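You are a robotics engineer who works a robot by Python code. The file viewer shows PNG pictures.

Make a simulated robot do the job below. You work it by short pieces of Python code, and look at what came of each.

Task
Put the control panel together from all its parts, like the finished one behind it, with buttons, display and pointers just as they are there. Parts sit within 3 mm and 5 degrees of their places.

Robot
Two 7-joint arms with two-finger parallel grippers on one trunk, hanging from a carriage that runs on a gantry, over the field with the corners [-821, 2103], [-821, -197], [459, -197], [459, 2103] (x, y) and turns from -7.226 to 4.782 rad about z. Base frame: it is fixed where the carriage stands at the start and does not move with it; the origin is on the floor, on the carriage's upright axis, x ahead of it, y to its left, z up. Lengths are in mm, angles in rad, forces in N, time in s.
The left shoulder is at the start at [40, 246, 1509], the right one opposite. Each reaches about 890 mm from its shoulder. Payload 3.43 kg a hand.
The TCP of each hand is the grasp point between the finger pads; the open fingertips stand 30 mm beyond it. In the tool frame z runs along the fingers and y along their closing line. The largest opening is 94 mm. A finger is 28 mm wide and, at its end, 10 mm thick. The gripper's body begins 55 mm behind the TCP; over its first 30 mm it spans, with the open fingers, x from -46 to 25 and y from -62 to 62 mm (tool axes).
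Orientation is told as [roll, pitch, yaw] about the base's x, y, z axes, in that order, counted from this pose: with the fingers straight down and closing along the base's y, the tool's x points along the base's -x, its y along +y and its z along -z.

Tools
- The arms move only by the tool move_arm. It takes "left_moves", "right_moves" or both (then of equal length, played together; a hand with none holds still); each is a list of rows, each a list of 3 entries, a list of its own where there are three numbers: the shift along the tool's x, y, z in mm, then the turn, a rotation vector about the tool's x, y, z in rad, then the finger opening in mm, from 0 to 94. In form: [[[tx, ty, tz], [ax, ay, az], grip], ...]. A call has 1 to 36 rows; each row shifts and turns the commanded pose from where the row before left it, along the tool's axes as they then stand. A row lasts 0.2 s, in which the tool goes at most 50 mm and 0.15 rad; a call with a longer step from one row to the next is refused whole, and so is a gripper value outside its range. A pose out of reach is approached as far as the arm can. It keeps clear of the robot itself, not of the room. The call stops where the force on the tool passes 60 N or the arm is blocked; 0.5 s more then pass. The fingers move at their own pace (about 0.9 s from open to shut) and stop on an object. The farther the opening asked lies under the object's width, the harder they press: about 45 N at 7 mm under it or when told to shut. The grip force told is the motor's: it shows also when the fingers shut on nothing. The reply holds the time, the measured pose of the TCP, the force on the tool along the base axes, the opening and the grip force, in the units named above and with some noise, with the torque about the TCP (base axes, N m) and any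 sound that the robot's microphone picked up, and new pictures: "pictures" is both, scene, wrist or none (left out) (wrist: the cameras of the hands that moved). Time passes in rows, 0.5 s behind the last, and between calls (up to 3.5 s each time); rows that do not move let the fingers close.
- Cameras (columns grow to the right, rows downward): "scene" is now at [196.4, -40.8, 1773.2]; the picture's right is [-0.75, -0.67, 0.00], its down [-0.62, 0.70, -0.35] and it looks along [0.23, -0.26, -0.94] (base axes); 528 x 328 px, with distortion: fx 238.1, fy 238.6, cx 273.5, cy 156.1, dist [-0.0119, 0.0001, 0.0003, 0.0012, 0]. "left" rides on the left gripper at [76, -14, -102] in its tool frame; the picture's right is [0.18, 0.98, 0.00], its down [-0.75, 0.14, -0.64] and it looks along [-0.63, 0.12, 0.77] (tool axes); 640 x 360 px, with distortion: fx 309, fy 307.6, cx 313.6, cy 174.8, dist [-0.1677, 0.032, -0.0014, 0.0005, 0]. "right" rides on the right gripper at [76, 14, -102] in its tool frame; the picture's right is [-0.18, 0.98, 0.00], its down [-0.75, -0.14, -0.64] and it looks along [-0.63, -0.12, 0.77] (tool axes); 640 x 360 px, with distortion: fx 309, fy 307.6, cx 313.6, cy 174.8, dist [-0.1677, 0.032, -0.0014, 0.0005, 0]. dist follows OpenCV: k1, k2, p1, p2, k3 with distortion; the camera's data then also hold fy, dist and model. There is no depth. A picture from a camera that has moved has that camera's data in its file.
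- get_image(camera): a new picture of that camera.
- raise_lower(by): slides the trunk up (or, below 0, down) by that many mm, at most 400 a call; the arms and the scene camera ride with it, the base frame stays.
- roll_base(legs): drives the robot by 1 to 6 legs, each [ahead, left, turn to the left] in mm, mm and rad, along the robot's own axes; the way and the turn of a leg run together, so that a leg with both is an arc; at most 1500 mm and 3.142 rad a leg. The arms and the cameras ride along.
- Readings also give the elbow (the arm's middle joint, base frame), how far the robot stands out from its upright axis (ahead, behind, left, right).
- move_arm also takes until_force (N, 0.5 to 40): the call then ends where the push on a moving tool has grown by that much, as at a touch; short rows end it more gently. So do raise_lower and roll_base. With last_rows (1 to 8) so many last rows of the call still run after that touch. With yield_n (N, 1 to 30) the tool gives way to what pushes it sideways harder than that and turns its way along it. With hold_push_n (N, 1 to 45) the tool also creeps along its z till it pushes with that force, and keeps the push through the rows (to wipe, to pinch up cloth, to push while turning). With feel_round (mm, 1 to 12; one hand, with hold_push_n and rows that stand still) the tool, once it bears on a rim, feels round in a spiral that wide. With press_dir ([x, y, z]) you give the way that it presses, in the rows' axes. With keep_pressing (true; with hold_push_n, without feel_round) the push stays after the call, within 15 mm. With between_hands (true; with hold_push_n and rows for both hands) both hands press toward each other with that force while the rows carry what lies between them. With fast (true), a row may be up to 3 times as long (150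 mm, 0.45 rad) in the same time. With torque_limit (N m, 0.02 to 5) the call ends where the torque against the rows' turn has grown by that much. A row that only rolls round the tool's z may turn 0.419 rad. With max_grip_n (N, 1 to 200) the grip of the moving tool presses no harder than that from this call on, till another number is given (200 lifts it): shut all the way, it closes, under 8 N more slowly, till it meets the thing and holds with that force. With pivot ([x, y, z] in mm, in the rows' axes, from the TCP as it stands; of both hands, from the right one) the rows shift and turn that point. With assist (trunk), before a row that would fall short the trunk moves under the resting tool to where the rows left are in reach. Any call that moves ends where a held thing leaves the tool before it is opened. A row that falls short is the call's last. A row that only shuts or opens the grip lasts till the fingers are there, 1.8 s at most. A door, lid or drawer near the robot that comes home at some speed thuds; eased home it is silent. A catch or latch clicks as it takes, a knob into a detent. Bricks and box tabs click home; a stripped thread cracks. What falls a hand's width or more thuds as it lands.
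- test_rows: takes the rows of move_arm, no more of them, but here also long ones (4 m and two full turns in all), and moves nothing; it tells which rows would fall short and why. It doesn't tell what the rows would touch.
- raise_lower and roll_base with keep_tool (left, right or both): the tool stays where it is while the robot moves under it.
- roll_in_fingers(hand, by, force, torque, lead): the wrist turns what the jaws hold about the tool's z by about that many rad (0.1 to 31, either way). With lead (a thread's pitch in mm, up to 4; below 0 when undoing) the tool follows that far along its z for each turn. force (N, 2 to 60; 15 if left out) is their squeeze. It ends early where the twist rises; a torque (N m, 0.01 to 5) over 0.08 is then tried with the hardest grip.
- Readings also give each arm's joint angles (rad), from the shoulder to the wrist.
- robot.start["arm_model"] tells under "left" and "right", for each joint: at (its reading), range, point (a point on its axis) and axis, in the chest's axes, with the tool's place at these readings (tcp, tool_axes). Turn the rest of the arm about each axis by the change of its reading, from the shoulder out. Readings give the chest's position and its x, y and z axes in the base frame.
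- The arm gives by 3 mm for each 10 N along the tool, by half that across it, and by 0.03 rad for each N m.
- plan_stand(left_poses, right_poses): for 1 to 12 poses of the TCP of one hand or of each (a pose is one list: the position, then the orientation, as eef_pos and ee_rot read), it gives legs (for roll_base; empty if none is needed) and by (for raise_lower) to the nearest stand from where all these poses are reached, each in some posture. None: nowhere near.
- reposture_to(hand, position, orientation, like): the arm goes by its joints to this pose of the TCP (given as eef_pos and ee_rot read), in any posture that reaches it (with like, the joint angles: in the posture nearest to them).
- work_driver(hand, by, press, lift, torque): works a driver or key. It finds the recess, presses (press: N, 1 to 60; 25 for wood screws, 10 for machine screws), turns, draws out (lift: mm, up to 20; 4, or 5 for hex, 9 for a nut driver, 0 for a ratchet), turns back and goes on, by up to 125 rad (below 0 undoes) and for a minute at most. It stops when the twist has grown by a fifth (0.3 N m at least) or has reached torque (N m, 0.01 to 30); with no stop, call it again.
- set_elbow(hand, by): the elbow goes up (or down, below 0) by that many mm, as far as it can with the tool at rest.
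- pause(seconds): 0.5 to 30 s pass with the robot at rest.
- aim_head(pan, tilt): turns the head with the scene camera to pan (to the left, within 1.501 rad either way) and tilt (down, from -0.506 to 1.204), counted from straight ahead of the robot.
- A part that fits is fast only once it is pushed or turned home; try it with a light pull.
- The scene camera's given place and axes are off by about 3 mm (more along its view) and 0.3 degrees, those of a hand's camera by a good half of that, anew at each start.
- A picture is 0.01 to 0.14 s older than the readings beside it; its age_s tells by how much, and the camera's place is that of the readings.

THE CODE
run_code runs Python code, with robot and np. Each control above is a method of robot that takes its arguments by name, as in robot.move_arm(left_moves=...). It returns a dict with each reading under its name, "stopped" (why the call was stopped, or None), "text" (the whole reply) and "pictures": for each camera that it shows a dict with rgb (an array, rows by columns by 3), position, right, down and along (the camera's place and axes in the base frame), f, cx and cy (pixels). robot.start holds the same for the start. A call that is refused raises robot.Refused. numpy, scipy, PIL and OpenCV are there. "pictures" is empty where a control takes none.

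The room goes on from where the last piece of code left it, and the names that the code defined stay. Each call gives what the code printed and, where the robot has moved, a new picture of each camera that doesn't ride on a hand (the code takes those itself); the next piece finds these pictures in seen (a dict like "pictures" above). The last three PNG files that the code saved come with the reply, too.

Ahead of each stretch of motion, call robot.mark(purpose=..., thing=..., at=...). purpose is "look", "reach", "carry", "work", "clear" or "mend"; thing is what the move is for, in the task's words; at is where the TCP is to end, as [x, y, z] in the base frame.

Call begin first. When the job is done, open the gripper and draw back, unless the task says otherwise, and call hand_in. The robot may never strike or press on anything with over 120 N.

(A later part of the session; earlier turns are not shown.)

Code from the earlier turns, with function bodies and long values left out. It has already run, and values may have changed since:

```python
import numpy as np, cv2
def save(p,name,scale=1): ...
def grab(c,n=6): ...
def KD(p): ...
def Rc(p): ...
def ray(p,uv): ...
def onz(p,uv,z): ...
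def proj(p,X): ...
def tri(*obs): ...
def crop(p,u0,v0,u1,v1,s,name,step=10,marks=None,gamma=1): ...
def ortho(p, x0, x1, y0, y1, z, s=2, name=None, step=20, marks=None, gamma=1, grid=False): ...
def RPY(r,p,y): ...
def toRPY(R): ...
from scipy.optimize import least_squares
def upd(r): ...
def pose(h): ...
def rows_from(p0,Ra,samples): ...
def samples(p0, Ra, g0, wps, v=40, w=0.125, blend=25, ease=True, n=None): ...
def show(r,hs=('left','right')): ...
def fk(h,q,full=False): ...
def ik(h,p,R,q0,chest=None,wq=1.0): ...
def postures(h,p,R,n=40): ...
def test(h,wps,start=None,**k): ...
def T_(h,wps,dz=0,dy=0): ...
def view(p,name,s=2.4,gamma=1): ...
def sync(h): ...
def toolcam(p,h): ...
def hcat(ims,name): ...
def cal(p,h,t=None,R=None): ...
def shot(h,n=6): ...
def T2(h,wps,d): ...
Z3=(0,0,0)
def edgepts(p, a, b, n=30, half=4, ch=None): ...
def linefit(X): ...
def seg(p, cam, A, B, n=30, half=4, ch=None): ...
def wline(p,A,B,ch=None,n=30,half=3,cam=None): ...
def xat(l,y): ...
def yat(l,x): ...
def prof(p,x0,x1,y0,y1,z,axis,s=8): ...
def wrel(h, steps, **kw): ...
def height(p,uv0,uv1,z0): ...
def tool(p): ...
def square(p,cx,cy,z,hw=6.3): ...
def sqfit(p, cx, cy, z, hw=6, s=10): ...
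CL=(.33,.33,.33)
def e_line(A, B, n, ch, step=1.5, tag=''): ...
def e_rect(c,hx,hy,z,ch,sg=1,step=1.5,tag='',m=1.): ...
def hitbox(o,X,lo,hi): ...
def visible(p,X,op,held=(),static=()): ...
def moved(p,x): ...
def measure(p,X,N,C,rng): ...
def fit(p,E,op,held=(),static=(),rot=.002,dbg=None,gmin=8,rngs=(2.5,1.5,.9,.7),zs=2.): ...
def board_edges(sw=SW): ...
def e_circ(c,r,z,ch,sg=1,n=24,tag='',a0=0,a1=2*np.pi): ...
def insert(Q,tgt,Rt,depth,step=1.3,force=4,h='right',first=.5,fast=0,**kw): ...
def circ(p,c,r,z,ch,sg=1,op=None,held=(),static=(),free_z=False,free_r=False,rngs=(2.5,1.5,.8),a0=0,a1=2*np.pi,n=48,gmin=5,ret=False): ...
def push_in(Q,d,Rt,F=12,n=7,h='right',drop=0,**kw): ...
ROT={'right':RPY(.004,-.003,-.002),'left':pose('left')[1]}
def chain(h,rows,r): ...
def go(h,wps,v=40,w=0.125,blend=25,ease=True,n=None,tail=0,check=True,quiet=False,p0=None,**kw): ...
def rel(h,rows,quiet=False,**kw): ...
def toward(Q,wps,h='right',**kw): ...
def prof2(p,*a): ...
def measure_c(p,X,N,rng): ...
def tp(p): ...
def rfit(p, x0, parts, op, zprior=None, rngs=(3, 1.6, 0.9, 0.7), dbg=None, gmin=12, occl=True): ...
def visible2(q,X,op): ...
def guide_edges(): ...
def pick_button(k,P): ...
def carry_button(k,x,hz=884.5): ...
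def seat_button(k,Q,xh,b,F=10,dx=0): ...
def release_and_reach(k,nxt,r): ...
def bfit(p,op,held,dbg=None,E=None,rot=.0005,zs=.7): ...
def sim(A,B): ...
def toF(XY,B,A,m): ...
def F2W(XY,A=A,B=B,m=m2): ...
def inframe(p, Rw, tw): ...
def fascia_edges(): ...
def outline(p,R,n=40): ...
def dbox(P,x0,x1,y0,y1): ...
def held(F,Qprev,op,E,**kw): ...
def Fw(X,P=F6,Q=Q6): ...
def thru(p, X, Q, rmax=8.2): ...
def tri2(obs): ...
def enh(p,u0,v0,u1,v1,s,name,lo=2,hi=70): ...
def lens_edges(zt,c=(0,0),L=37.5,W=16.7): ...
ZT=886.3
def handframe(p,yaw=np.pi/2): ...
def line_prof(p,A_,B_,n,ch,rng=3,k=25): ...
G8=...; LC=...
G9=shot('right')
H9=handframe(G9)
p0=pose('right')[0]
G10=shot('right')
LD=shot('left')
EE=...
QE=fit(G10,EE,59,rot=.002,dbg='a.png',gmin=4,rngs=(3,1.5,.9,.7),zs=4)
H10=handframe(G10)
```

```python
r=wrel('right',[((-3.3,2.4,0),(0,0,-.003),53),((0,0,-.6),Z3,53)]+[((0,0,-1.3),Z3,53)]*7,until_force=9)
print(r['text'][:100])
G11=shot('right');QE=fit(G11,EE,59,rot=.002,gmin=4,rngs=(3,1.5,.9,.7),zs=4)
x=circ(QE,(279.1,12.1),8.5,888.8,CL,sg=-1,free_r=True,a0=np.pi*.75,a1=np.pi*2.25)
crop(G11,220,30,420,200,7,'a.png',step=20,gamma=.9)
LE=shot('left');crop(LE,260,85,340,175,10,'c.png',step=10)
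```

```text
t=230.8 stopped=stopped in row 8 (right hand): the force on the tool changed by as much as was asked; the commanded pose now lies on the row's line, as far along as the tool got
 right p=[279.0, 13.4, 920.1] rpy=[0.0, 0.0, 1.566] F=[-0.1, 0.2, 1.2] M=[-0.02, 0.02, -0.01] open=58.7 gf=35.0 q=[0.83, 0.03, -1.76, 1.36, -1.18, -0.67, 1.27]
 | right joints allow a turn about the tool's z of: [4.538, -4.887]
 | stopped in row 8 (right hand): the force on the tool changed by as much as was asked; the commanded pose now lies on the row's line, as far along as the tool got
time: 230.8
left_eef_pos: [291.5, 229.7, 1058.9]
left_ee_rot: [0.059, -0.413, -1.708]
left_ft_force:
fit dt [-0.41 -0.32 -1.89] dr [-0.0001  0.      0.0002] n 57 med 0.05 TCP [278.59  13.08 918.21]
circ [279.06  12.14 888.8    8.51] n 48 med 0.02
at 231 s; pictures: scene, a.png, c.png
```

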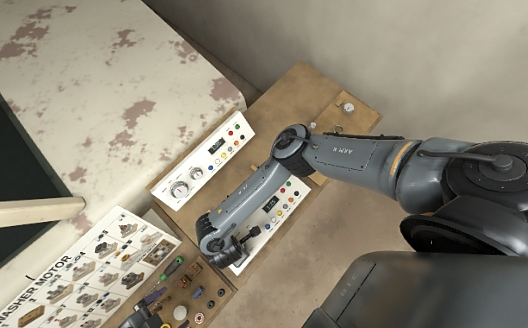

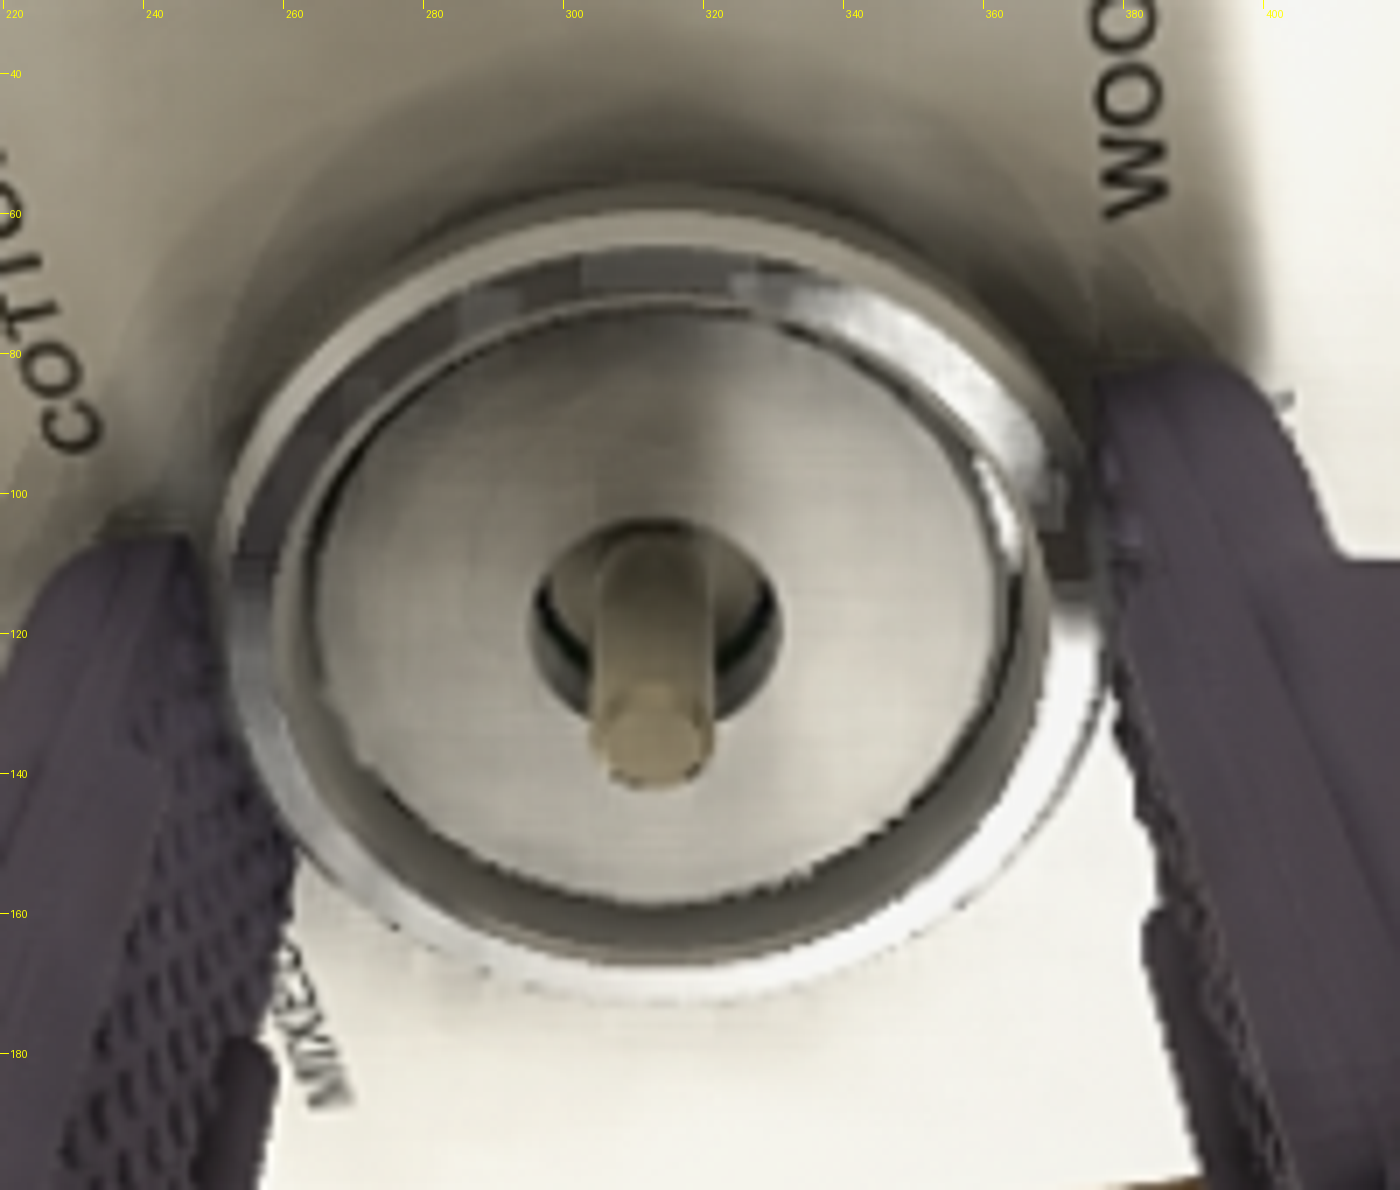

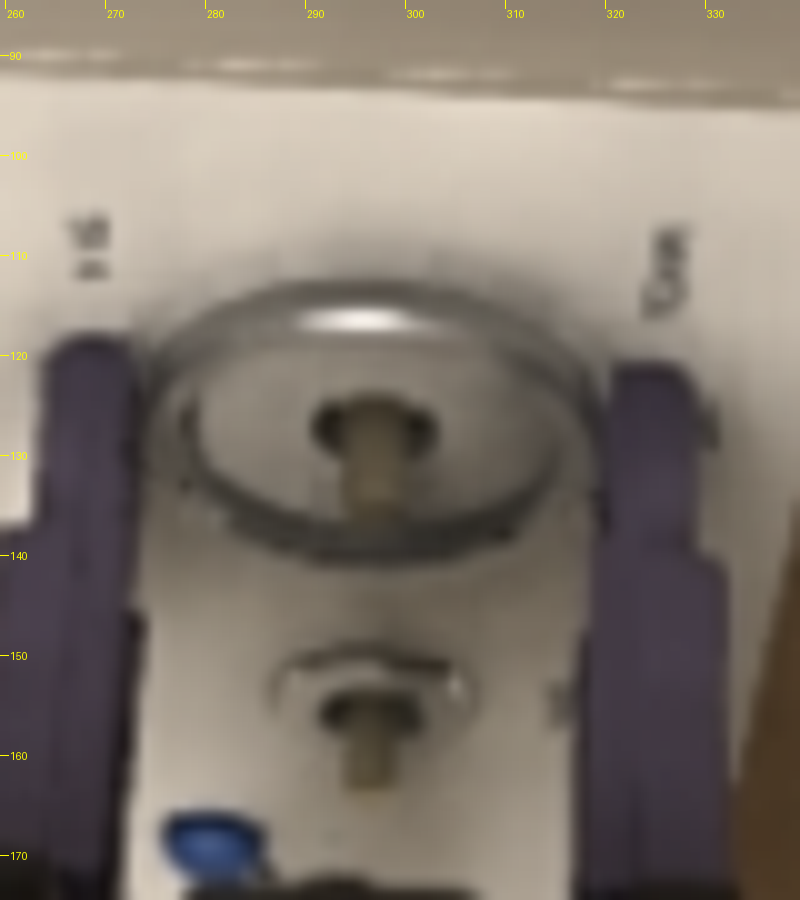

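```python
robot.mark(purpose='work',thing='big ring',at=[279.1,12.9,917])
r=push_in(QE,(.35,-.15),None,F=18,n=5)
print(r['text'][:100])
G12=shot('right');QE2=fit(G12,EE,59,rot=.002,gmin=4,rngs=(3,1.5,.9,.7),zs=4)
crop(G12,220,30,420,200,7,'a.png',step=20,gamma=.9)
```

```text
corr [ 0.35 -0.15] [0. 0. 0.]
t=232.2 stopped=None
 right p=[279.1, 13.4, 920.0] rpy=[0.002, 0.0, 1.568] F=[-3.3, -2.2, 14.1] M=[-0.05, 0.15, -0.05] open=58.7 gf=34.9 q=[0.83, 0.03, -1.76, 1.36, -1.18, -0.67, 1.26]
 | right joints allow a turn about the tool's z of: [4.538, -4.887]
time: 232.2
left_eef_pos: [291.2, 228.9, 1056.7]
left_ee_rot: [0.059, -0.413, -1.708]
left_ft_force:
fit dt [-0.43 -0.27 -1.89] dr [ 0.0002  0.     -0.0004] n 57 med 0.07 TCP [278.67  13.13 918.11]
at 232 s; pictures: scene, a.png
```

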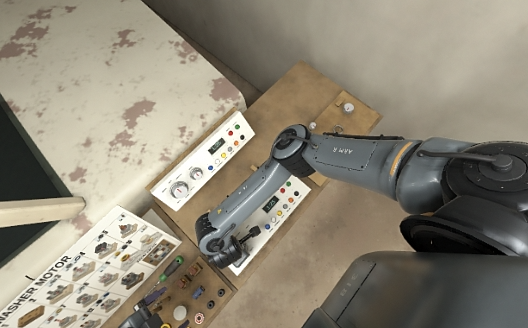

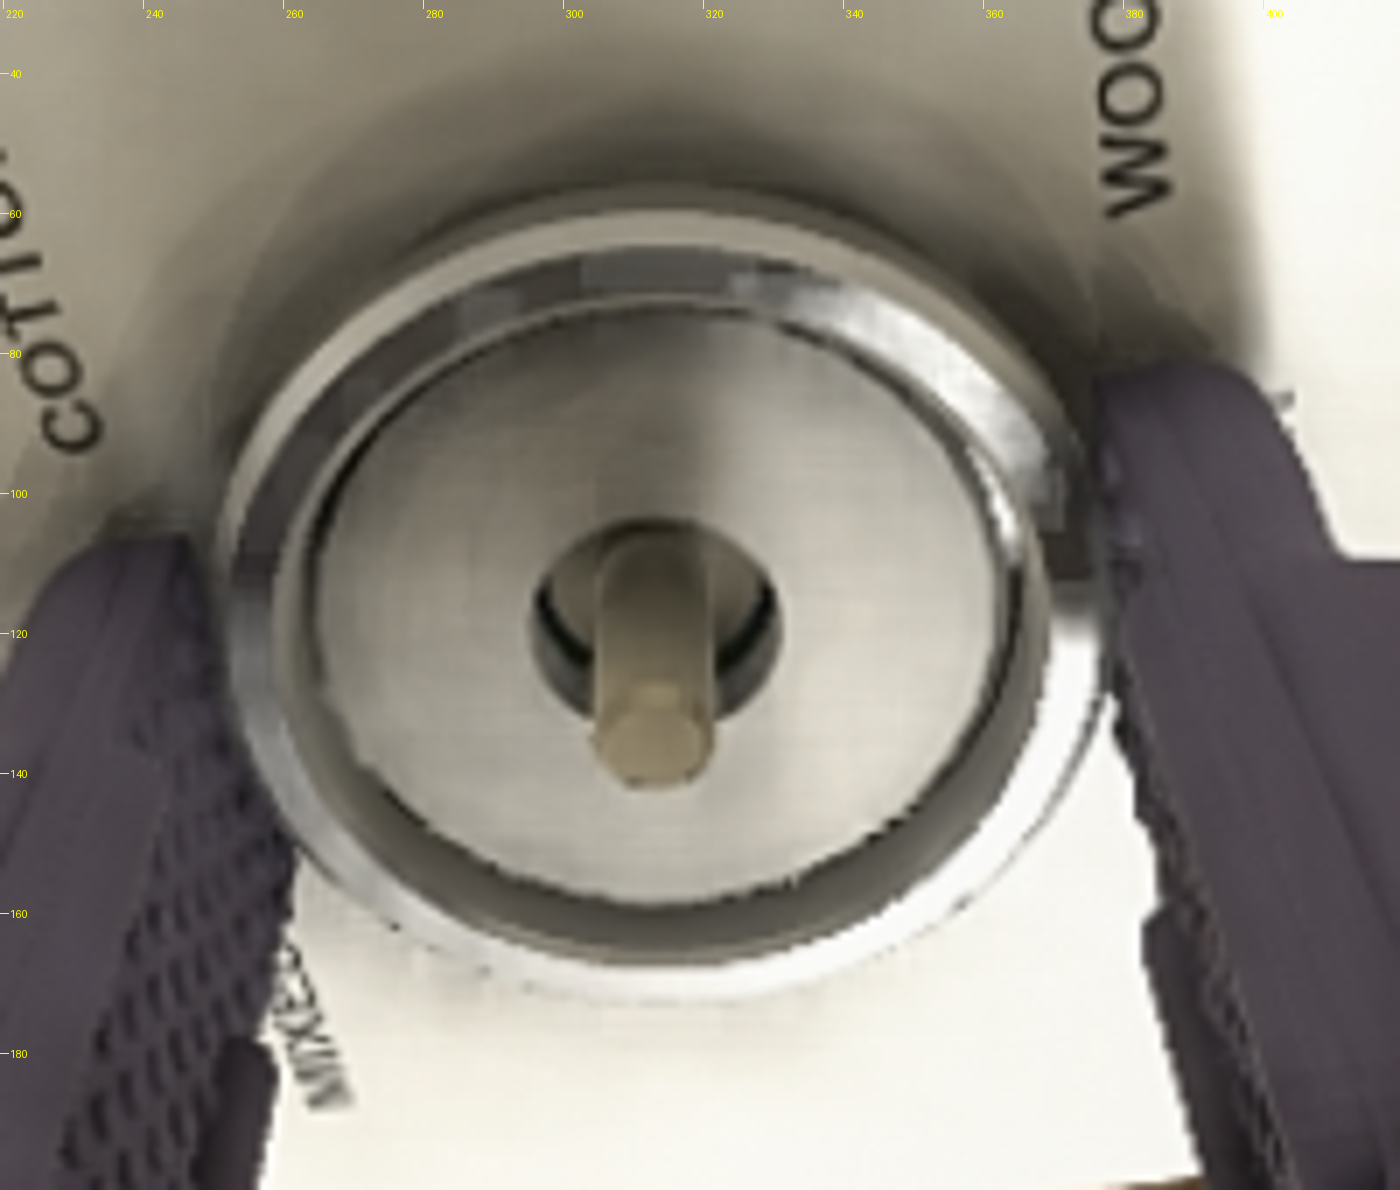

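```python
LF=shot('left',10)
def vprof(p,u0,u1,v0,v1):
    im=cv2.resize(p['rgb'][v0:v1,u0:u1].astype(np.float32).mean(2).mean(1)[:,None],(1,(v1-v0)*2),interpolation=cv2.INTER_CUBIC)[:,0]
    return ' '.join(f'{v0+(i+.5)/2-.5:.1f}:{b:.0f}' for i,b in enumerate(im))
print('before',vprof(LC,293,301,108,128));print('now   ',vprof(LF,293,301,108,128))
print('end edge before',vprof(LC,293,301,88,98));print('end edge now',vprof(LF,293,301,88,98))
for nm,X in [('boss foot',(279.1,12.1+23,886.3)),('boss top edge',(279.1,12.1+23,888.8)),('hole near',(279.1,12.1+8.5,888.8)),('end',(279,73.8,886.3)),('ring foot seated',(278.7,42.3,886.3)),('ring foot +1.5',(278.7,42.3,887.8)),('ring top outer',(278.7,41,893.3)),('ring top inner',(278.7,37.3,893.3))]:
    print(nm,proj(LC,[X])[0].round(2),proj(LF,[X])[0].round(2))
```

```text
before 107.8:205 108.2:205 108.8:205 109.2:205 109.8:204 110.2:204 110.8:203 111.2:203 111.8:203 112.2:203 112.8:204 113.2:201 113.8:197 114.2:172 114.8:138 115.2:132 115.8:156 116.2:180 116.8:191 117.2:197 117.8:195 118.2:193 118.8:193 119.2:192 119.8:191 120.2:190 120.8:190 121.2:191 121.8:193 122.2:193 122.8:193 123.2:180 123.8:161 124.2:132 124.8:109 125.2:89 125.8:83 126.2:82 126.8:88 127.2:91
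now    107.8:165 108.2:162 108.8:156 109.2:150 109.8:148 110.2:143 110.8:140 111.2:133 111.8:128 112.2:113 112.8:97 113.2:84 113.8:80 114.2:87 114.8:99 115.2:141 115.8:189 116.2:222 116.8:220 117.2:191 117.8:150 118.2:119 118.8:117 119.2:118 119.8:123 120.2:126 120.8:126 121.2:127 121.8:129 122.2:130 122.8:130 123.2:120 123.8:105 124.2:83 124.8:66 125.2:51 125.8:48 126.2:47 126.8:51 127.2:53
end edge before 87.8:139 88.2:139 88.8:140 89.2:140 89.8:140 90.2:140 90.8:140 91.2:139 91.8:138 92.2:138 92.8:140 93.2:159 93.8:186 94.2:206 94.8:208 95.2:209 95.8:207 96.2:206 96.8:206 97.2:206
end edge now 87.8:135 88.2:136 88.8:137 89.2:138 89.8:138 90.2:140 90.8:141 91.2:139 91.8:135 92.2:135 92.8:137 93.2:157 93.8:184 94.2:203 94.8:203 95.2:203 95.8:201 96.2:200 96.8:200 97.2:199
boss foot [297.17 113.76] [297.42 114.76]
boss top edge [297.07 115.38] [297.32 116.39]
hole near [296.94 122.34] [297.19 123.35]
end [297.49  92.71] [297.76  93.69]
ring foot seated [296.9 110.1] [297.16 111.1 ]
ring foot +1.5 [296.84 111.08] [297.1  112.09]
ring top outer [296.61 115.38] [296.87 116.41]
ring top inner [296.58 117.23] [296.84 118.27]
at 232 s; pictures: none, as the robot has not moved
```

```python
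LFc=dict(LC);LFc['rgb']=LF['rgb'];LFc['cy']=LC['cy']+.5;LFc['cx']=LC['cx']-.5
t=np.linspace(0,2*np.pi,40,endpoint=False)
def ring_pts(c,z0,ro=30,ri=24.3):
    P=[]
    for rr,dz,a0,a1 in((ro,0,0,np.pi),(ro-1.4,7,0,2*np.pi),(ri+1,7,0,2*np.pi)):
        tt=t[(t>=a0)&(t<=a1)];P.append(np.c_[c[0]+rr*np.cos(tt),c[1]+rr*np.sin(tt),z0+dz+0*tt])
    return np.concatenate(P)
tips=[(278.67+s*x,13.13+14,888.1) for s in(1,-1) for x in(30,33,36)]
hole=np.c_[279.1+8.5*np.cos(t),12.1+8.5*np.sin(t),888.8+0*t][::2]
crop(LFc,260,102,335,148,20,'a.png',step=5,marks=proj(LFc,np.r_[ring_pts((278.7,12.3),886.3),tips,hole]),gamma=.8)
# right camera: fit with the hole too
EE2=EE+e_circ((279.1,12.1),8.5,888.8,CL,sg=-1,n=24,tag='hole',a0=np.pi*.75,a1=np.pi*2.25)
crop(G12,140,0,460,215,5,'b.png',step=20,marks=proj(QE2,np.array([e[0] for e in EE2])),gamma=.9)
```

```text
at 232 s; pictures: a.png, b.png
```

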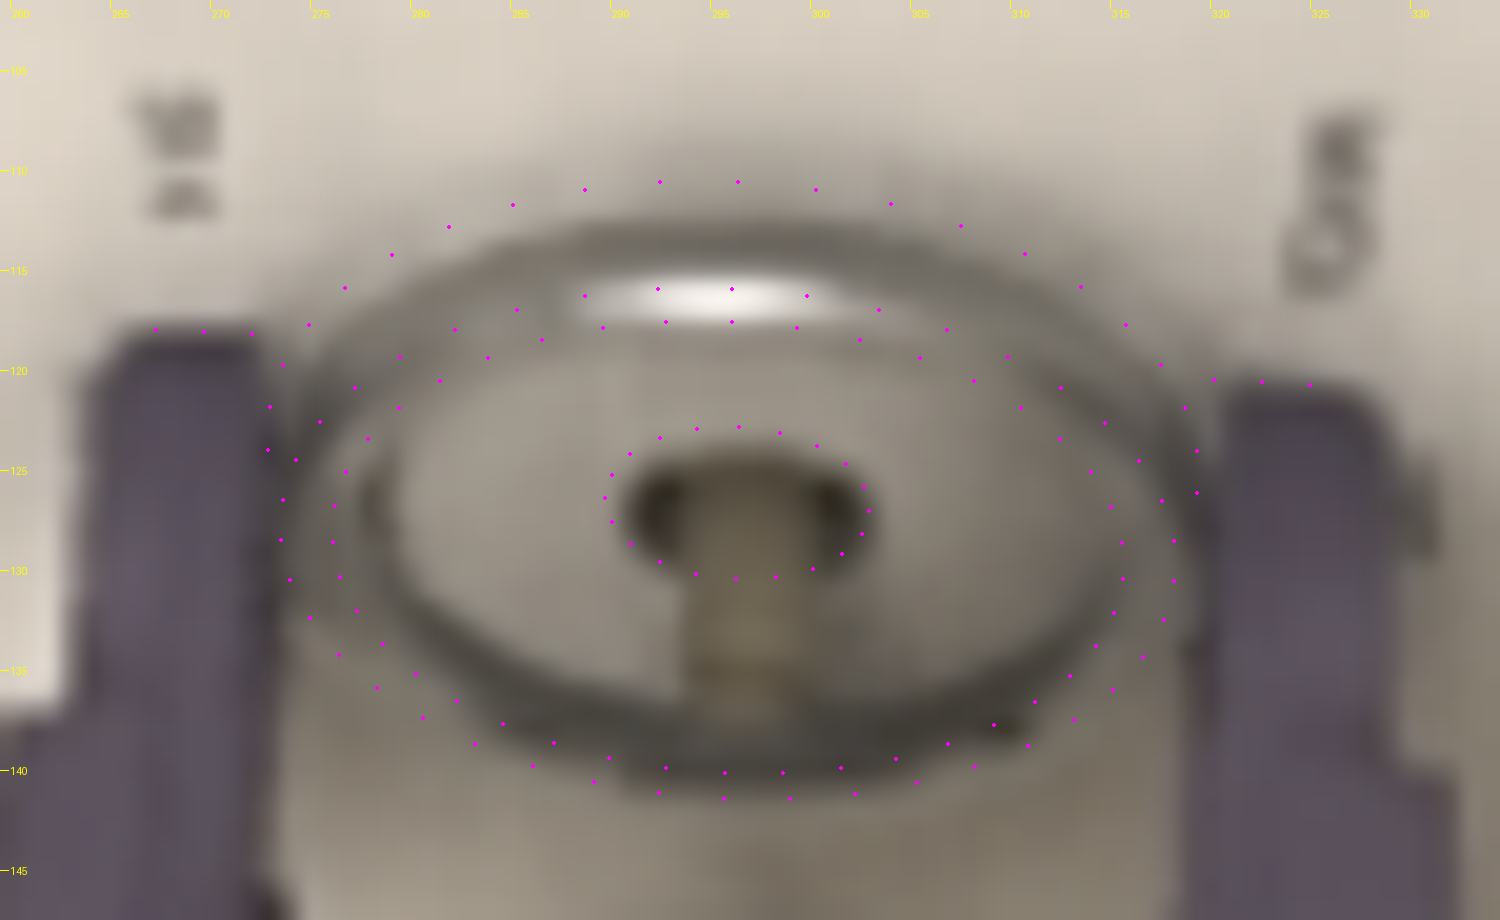

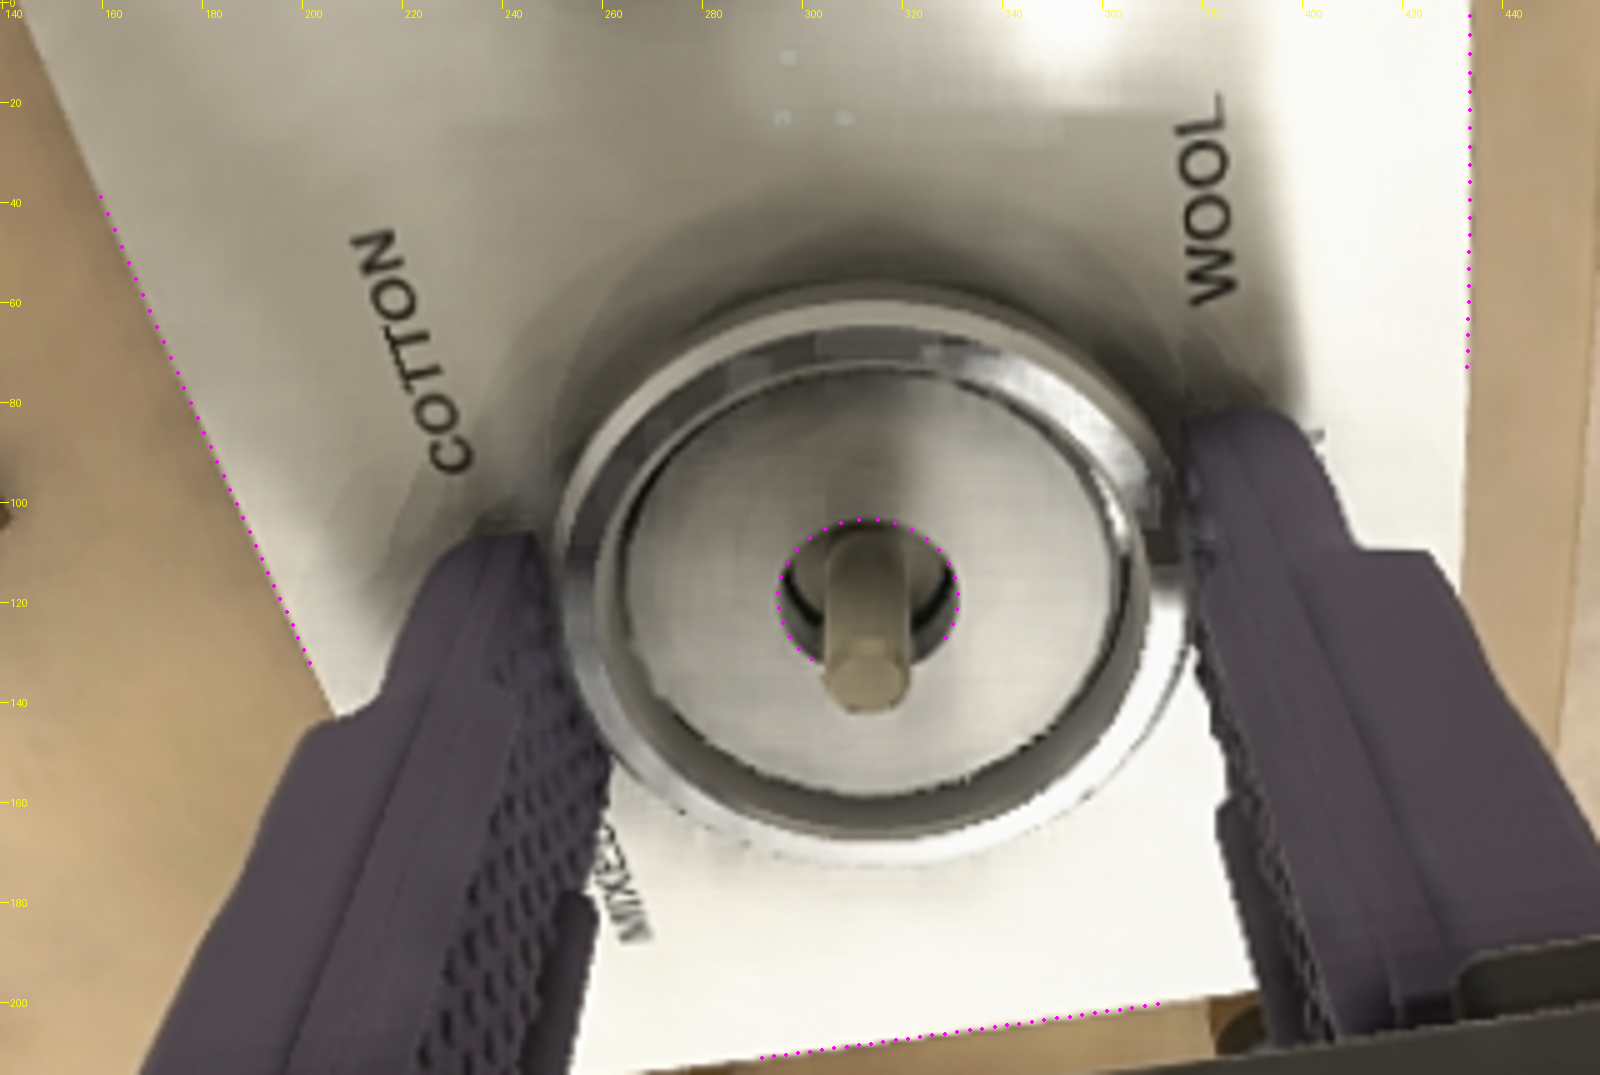

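```python
r=rel('right',[(Z3,Z3,53)]*6,hold_push_n=33)
print(r['text'][:60])
G13=shot('right');QE3=fit(G13,EE,59,rot=.002,gmin=4,rngs=(3,1.5,.9,.7),zs=4)
LG=shot('left',10)
print('now   ',vprof(LG,293,301,108,128));print('end edge now',vprof(LG,293,301,88,98))
crop(G13,220,30,420,200,7,'a.png',step=20,gamma=.9)
```

```text
t=233.6 stopped=None
 right p=[279.1, 13.5, 919.6] rpy=[0.0, 0.002, 1.565] F=[-5.9, -5.0, 32.4] M=[-0.16, 0.0, -0.12] open=58.7 gf=35.6 q=[0.83, 0.03, -1.76, 1.36, -1.18, -0.68, 1.26]
 | right joints allow a turn about the tool's z of: [4.538, -4.712]
time: 233.6
left_eef_pos: [291.3, 228.4, 1056.5]
left_ee_rot
fit dt [-0.36 -0.14 -1.82] dr [ 0.0001  0.     -0.0002] n 56 med 0.07 TCP [278.74  13.36 917.78]
now    107.8:168 108.2:166 108.8:163 109.2:160 109.8:159 110.2:155 110.8:150 111.2:137 111.8:124 112.2:106 112.8:94 113.2:87 113.8:88 114.2:103 114.8:124 115.2:165 115.8:203 116.2:218 116.8:202 117.2:169 117.8:137 118.2:117 118.8:122 119.2:127 119.8:130 120.2:132 120.8:132 121.2:133 121.8:134 122.2:132 122.8:129 123.2:115 123.8:99 124.2:78 124.8:63 125.2:51 125.8:49 126.2:50 126.8:54 127.2:57
end edge now 87.8:139 88.2:139 88.8:139 89.2:140 89.8:142 90.2:147 90.8:153 91.2:150 91.8:141 92.2:139 92.8:146 93.2:167 93.8:191 94.2:207 94.8:206 95.2:205 95.8:203 96.2:201 96.8:201 97.2:201
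at 234 s; pictures: scene, a.png
```

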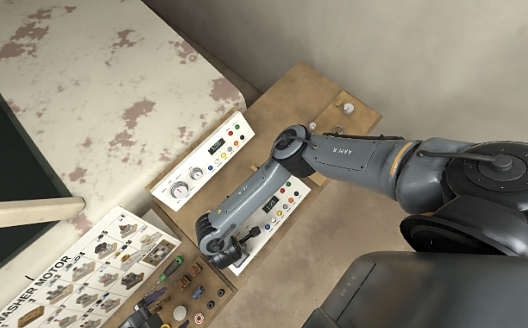

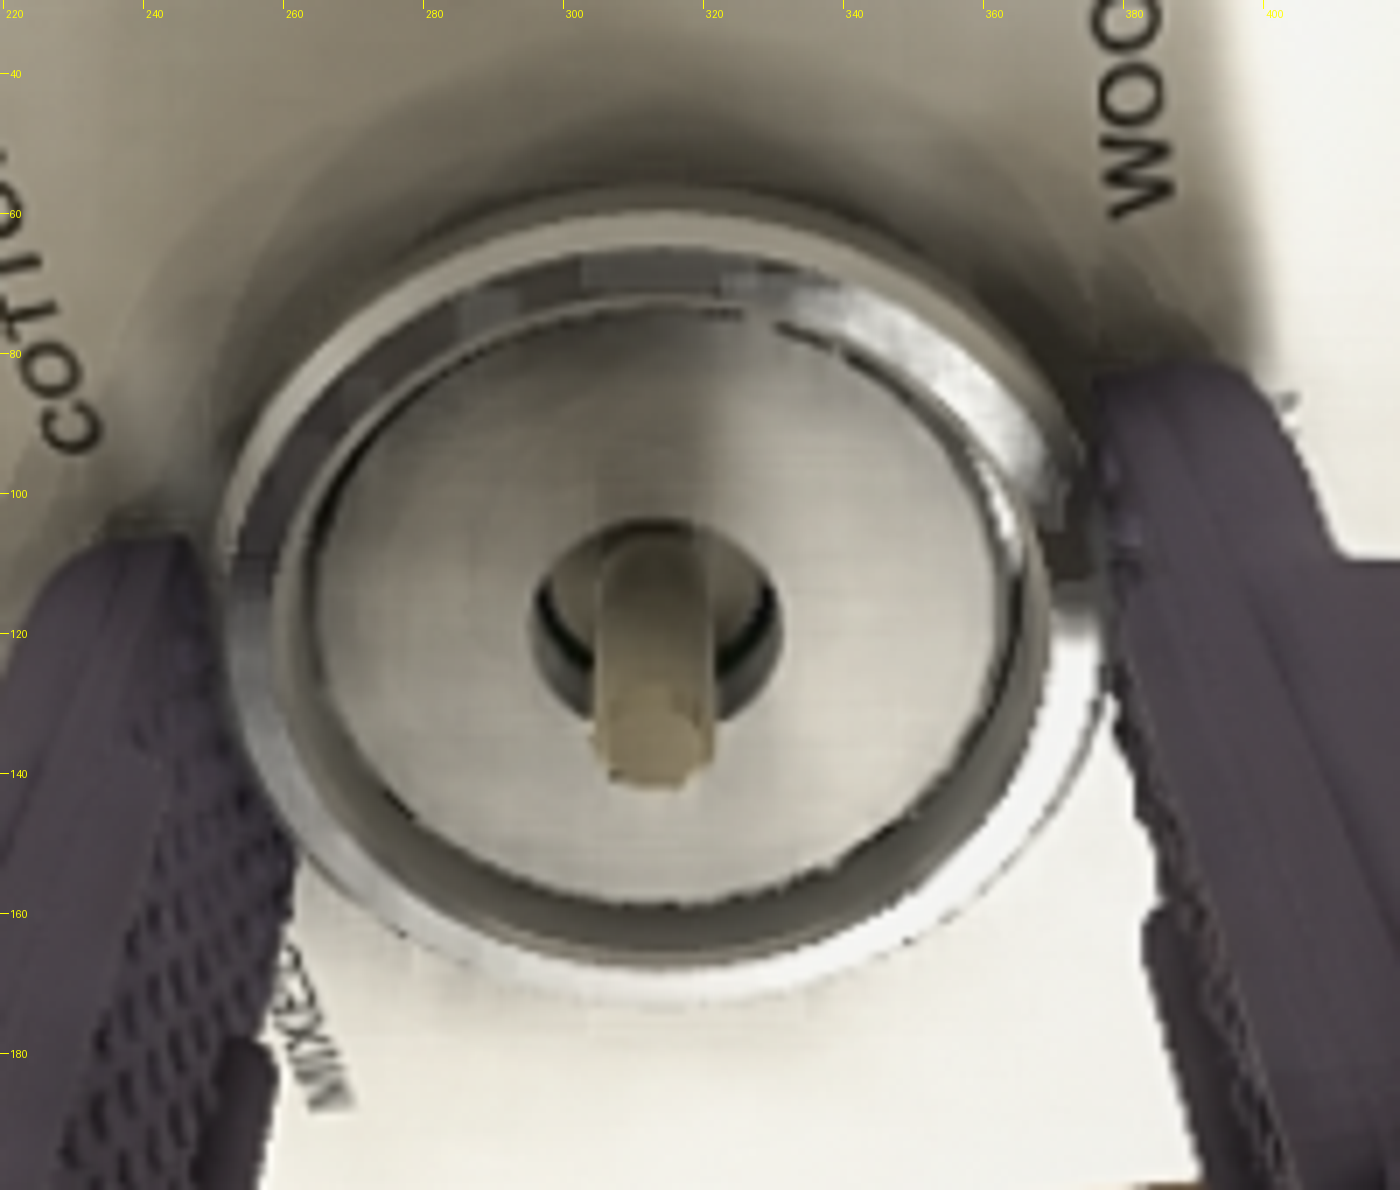

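```python
robot.mark(purpose='clear',thing='big ring',at=[279,13,950])
r=wrel('right',[((0,0,5),Z3,53),((0,0,4),Z3,53),((0,0,.6),Z3,68),(Z3,Z3,68)])
p0=pose('right')[0]
robot.mark(purpose='reach',thing='small ring',at=[299.5,-609,879])
r=go('right',[((p0[0],p0[1],938),None,68),((281,-15,958),RPY(0,0,np.pi/2),62),((299.5,-590,935),None,54),((299.5,-609.5,897),None,None)],v=42,blend=14,tail=1)
G14=shot('right')
crop(G14,170,0,470,215,5,'a.png',step=20,gamma=.9)
ortho(G14,270,330,-640,-578,854.8,18,'b.png',step=2,gamma=.7)
for z in(853.8,854.8): circ(G14,onz(G14,proj(G14,[(299.5,-609,854)])[0],z),20.3,z,(0,0,1),sg=1,free_r=True,op=54,a0=-.3,a1=3.4)
LH=shot('left',10);crop(LH,260,102,335,148,20,'c.png',step=5,gamma=.8)
```

```text
t=234.7 stopped=None
 right p=[278.8, 13.0, 919.7] rpy=[0.0, 0.0, 1.567] F=[0.6, 0.3, 5.2] M=[-0.01, 0.17, 0.01] open=67.3 gf=0.1 q=[0.83, 0.04, -1.76, 1.36, -1.18, -0.68, 1.26]
 | right joints allow a turn about the tool's z of: [4.538, -4.887]
t=238.9 stopped=None
 right p=[298.3, -608.2, 893.6] rpy=[-0.004, 0.0, 1.566] F=[0.8, -0.7, 0.2] M=[0.01, 0.0, -0.02] open=58.3 gf=27.5 q=[0.85, 1.2, -1.88, 1.25, -0.55, 0.03, 0.12]
 | right joints allow a turn about the tool's z of: [3.142, -3.316]
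 rows 19 err [-1.2  1.3 -3.4]
circ [ 299.26 -607.69  853.8    20.64] n 48 med 0.05
circ [ 299.16 -608.22  854.8    20.49] n 48 med 0.05
at 239 s; pictures: scene, a.png, b.png, c.png
```

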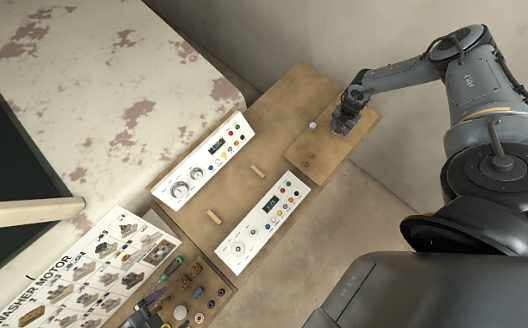

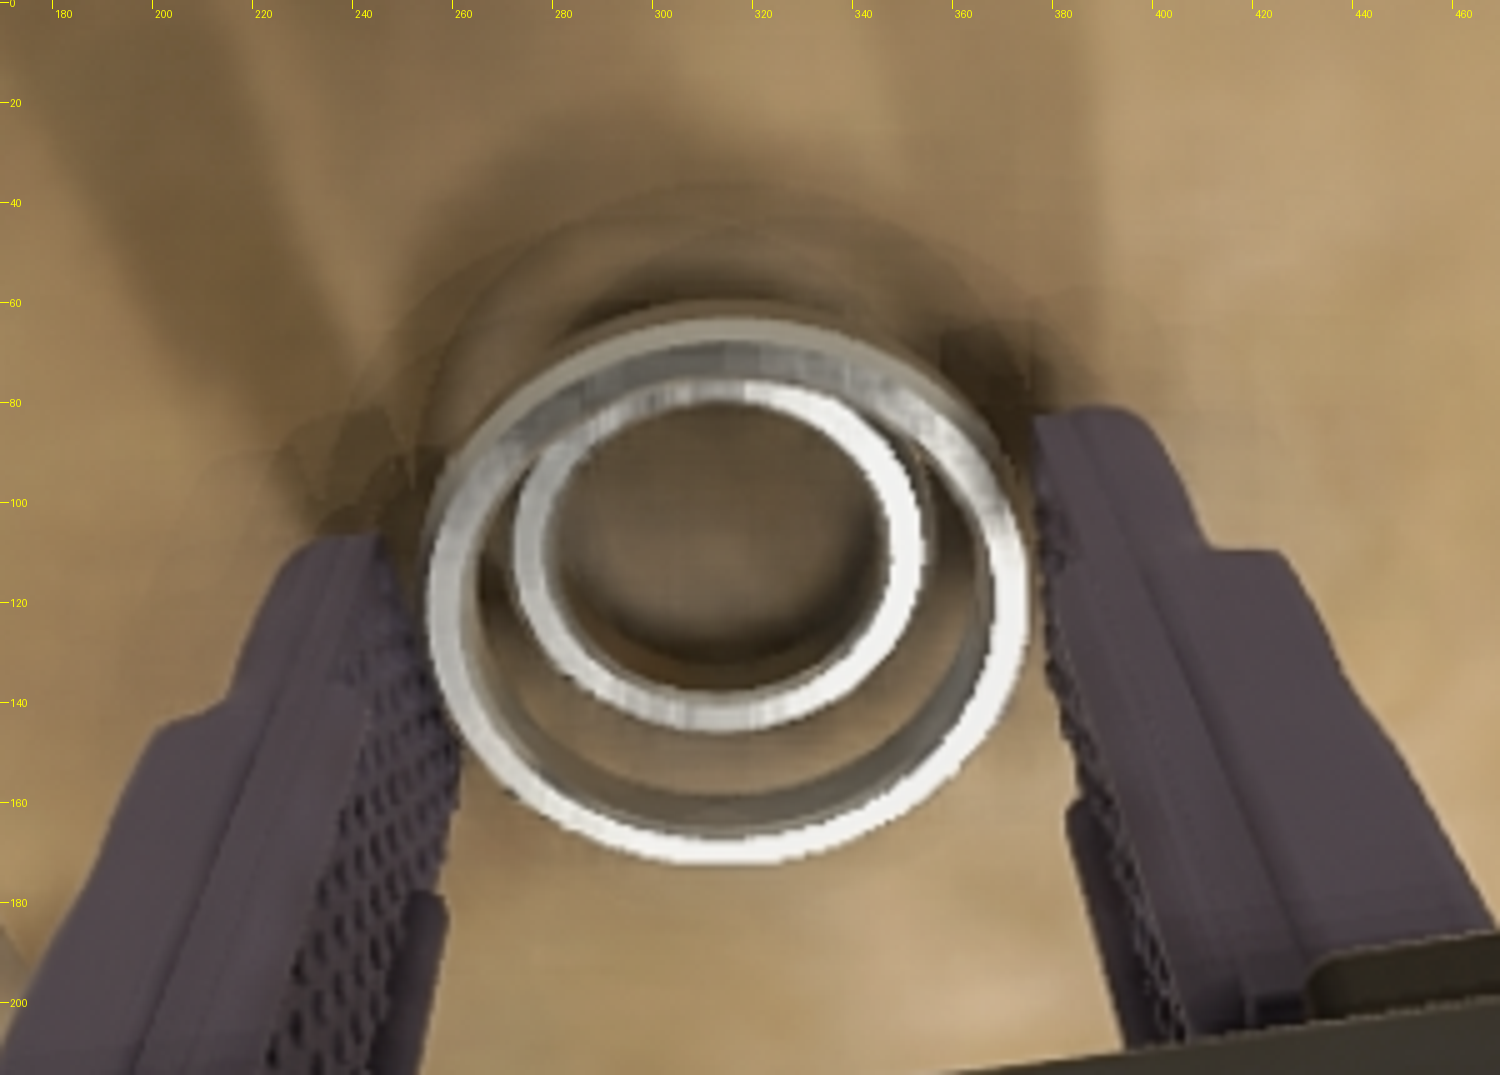

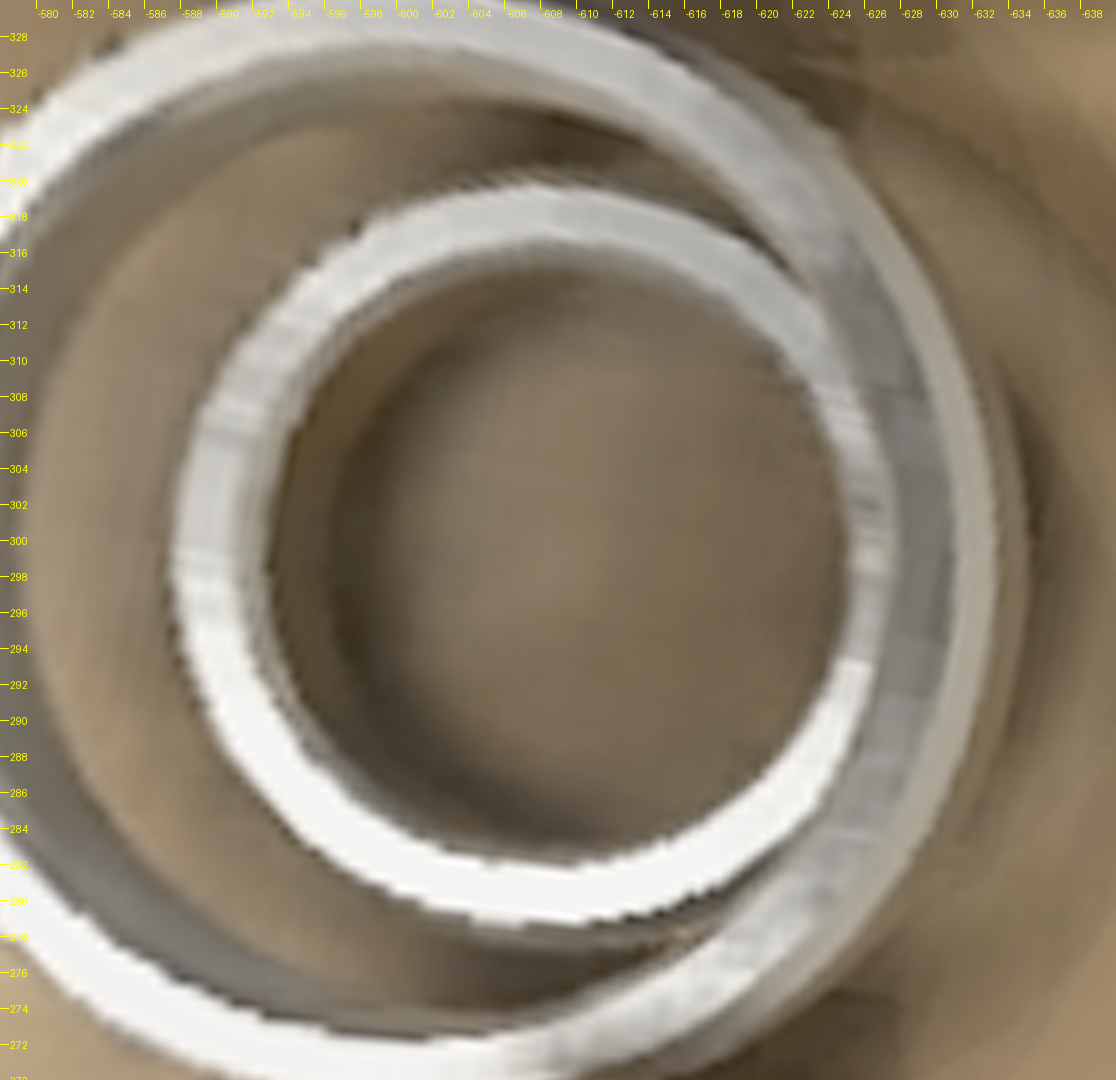

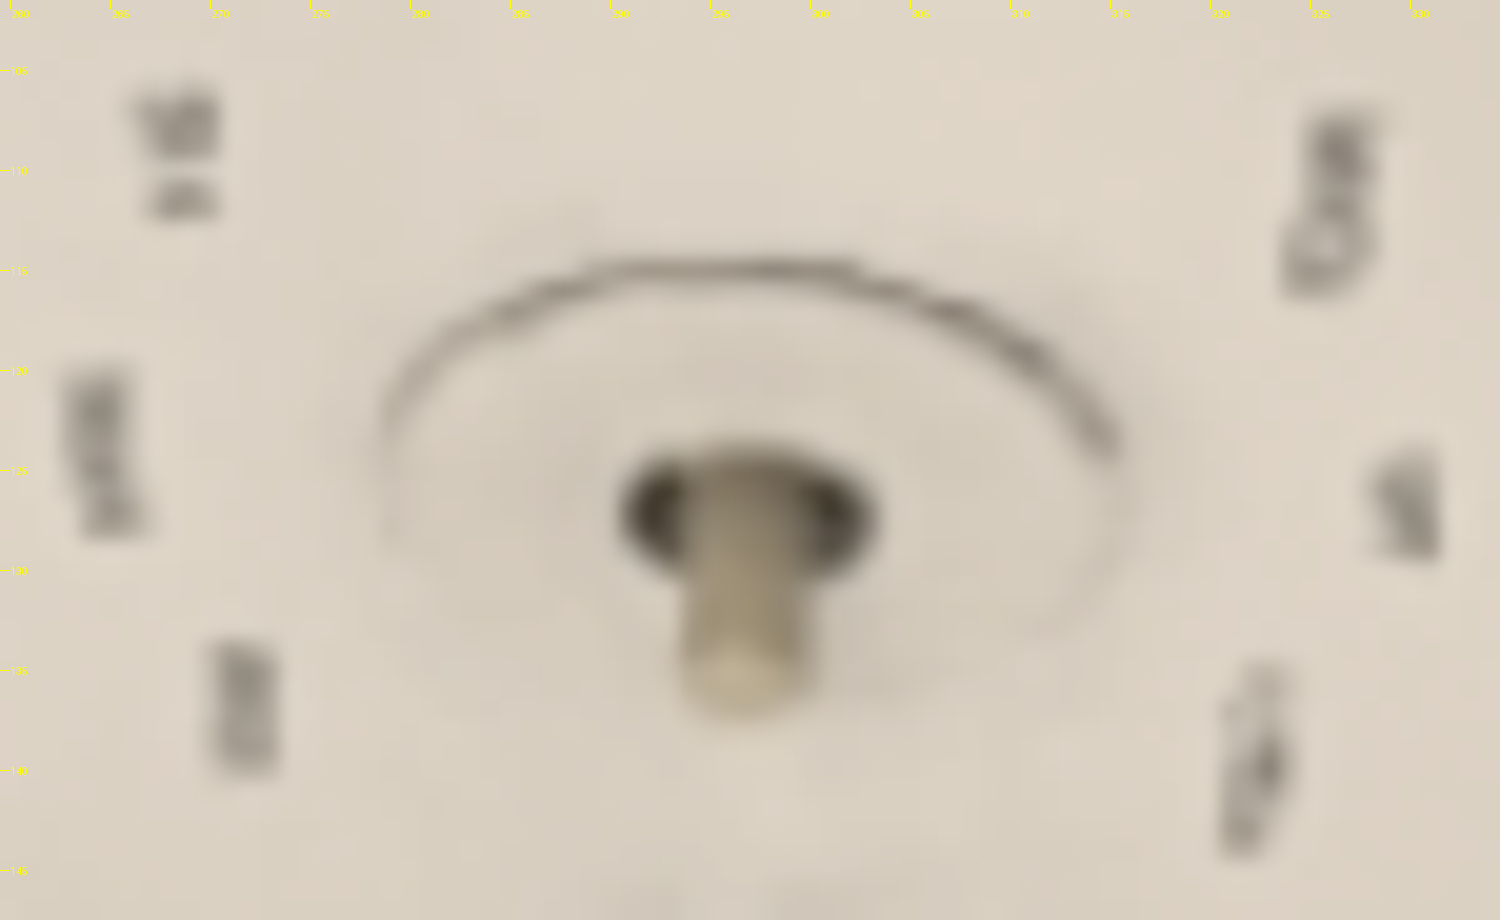

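```python
sm=samples(p0,ROT['right'],68,[((p0[0],p0[1],938),None,68),((281,-15,958),RPY(0,0,np.pi/2),62),((299.5,-590,935),None,54),((299.5,-609.5,897),None,None)],v=42,w=.125,blend=14)
print([(s[0].round(0).tolist(),s[2]) for s in sm[:4]])
H14=handframe(G14)
def ringfit(Hh,z0,R=28.65,c=(0,-.6)):
    x=np.array([c[0],c[1],z0,0,0.]);t=np.linspace(0,2*np.pi,72,endpoint=False)
    def pts(x,R): 
        U=np.c_[np.cos(t),np.sin(t),0*t];P=R*U;P[:,2]=P[:,1]*x[3]+P[:,0]*x[4];return P+x[:3],U
    ok=~((t>np.radians(205))&(t<np.radians(290)))
    for rng in(1.6,1,.7):
        P,U=pts(x,R);d,g=measure(Hh,P,-U,np.tile([0,0,1.],(72,1)),rng);k=ok&(g>25)
        uv=proj(Hh,P-d[:,None]*U)[k]
        def f(y):
            n=np.array([-y[4],-y[3],1]);D=ray(Hh,uv);s=((y[:3]-Hh['position'])@n)/(D@n);Y=Hh['position']+D*s[:,None]
            return np.r_[np.linalg.norm(Y-y[:3],axis=1)-R,y[3:]*3]
        x=least_squares(f,x,loss='soft_l1',f_scale=.1).x
    print('ring',x.round(3),k.sum(),np.median(np.abs(f(x))).round(2));return x
ringfit(H9,-25);xr=ringfit(H14,-29,c=(0,1.5))
ortho(H14,-38,38,-40,40,xr[2],15,'b.png',step=2,gamma=.7)
crop(G14,225,70,285,170,12,'a.png',gamma=.7);crop(G14,350,60,410,160,12,'c.png',gamma=.7)
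```

```text
[([279.0, 10.0, 936.0], 62), ([281.0, -22.0, 957.0], 54), ([283.0, -62.0, 956.0], 54), ([284.0, -103.0, 954.0], 54)]
ring [ 2.0000e-02 -1.0040e+00 -2.4066e+01 -1.1000e-02 -4.0000e-03] 45 0.05
ring [ 3.0300e-01  2.9300e-01 -2.7528e+01  4.9000e-02 -3.0000e-03] 52 0.12
at 239 s; pictures: b.png, a.png, c.png
```

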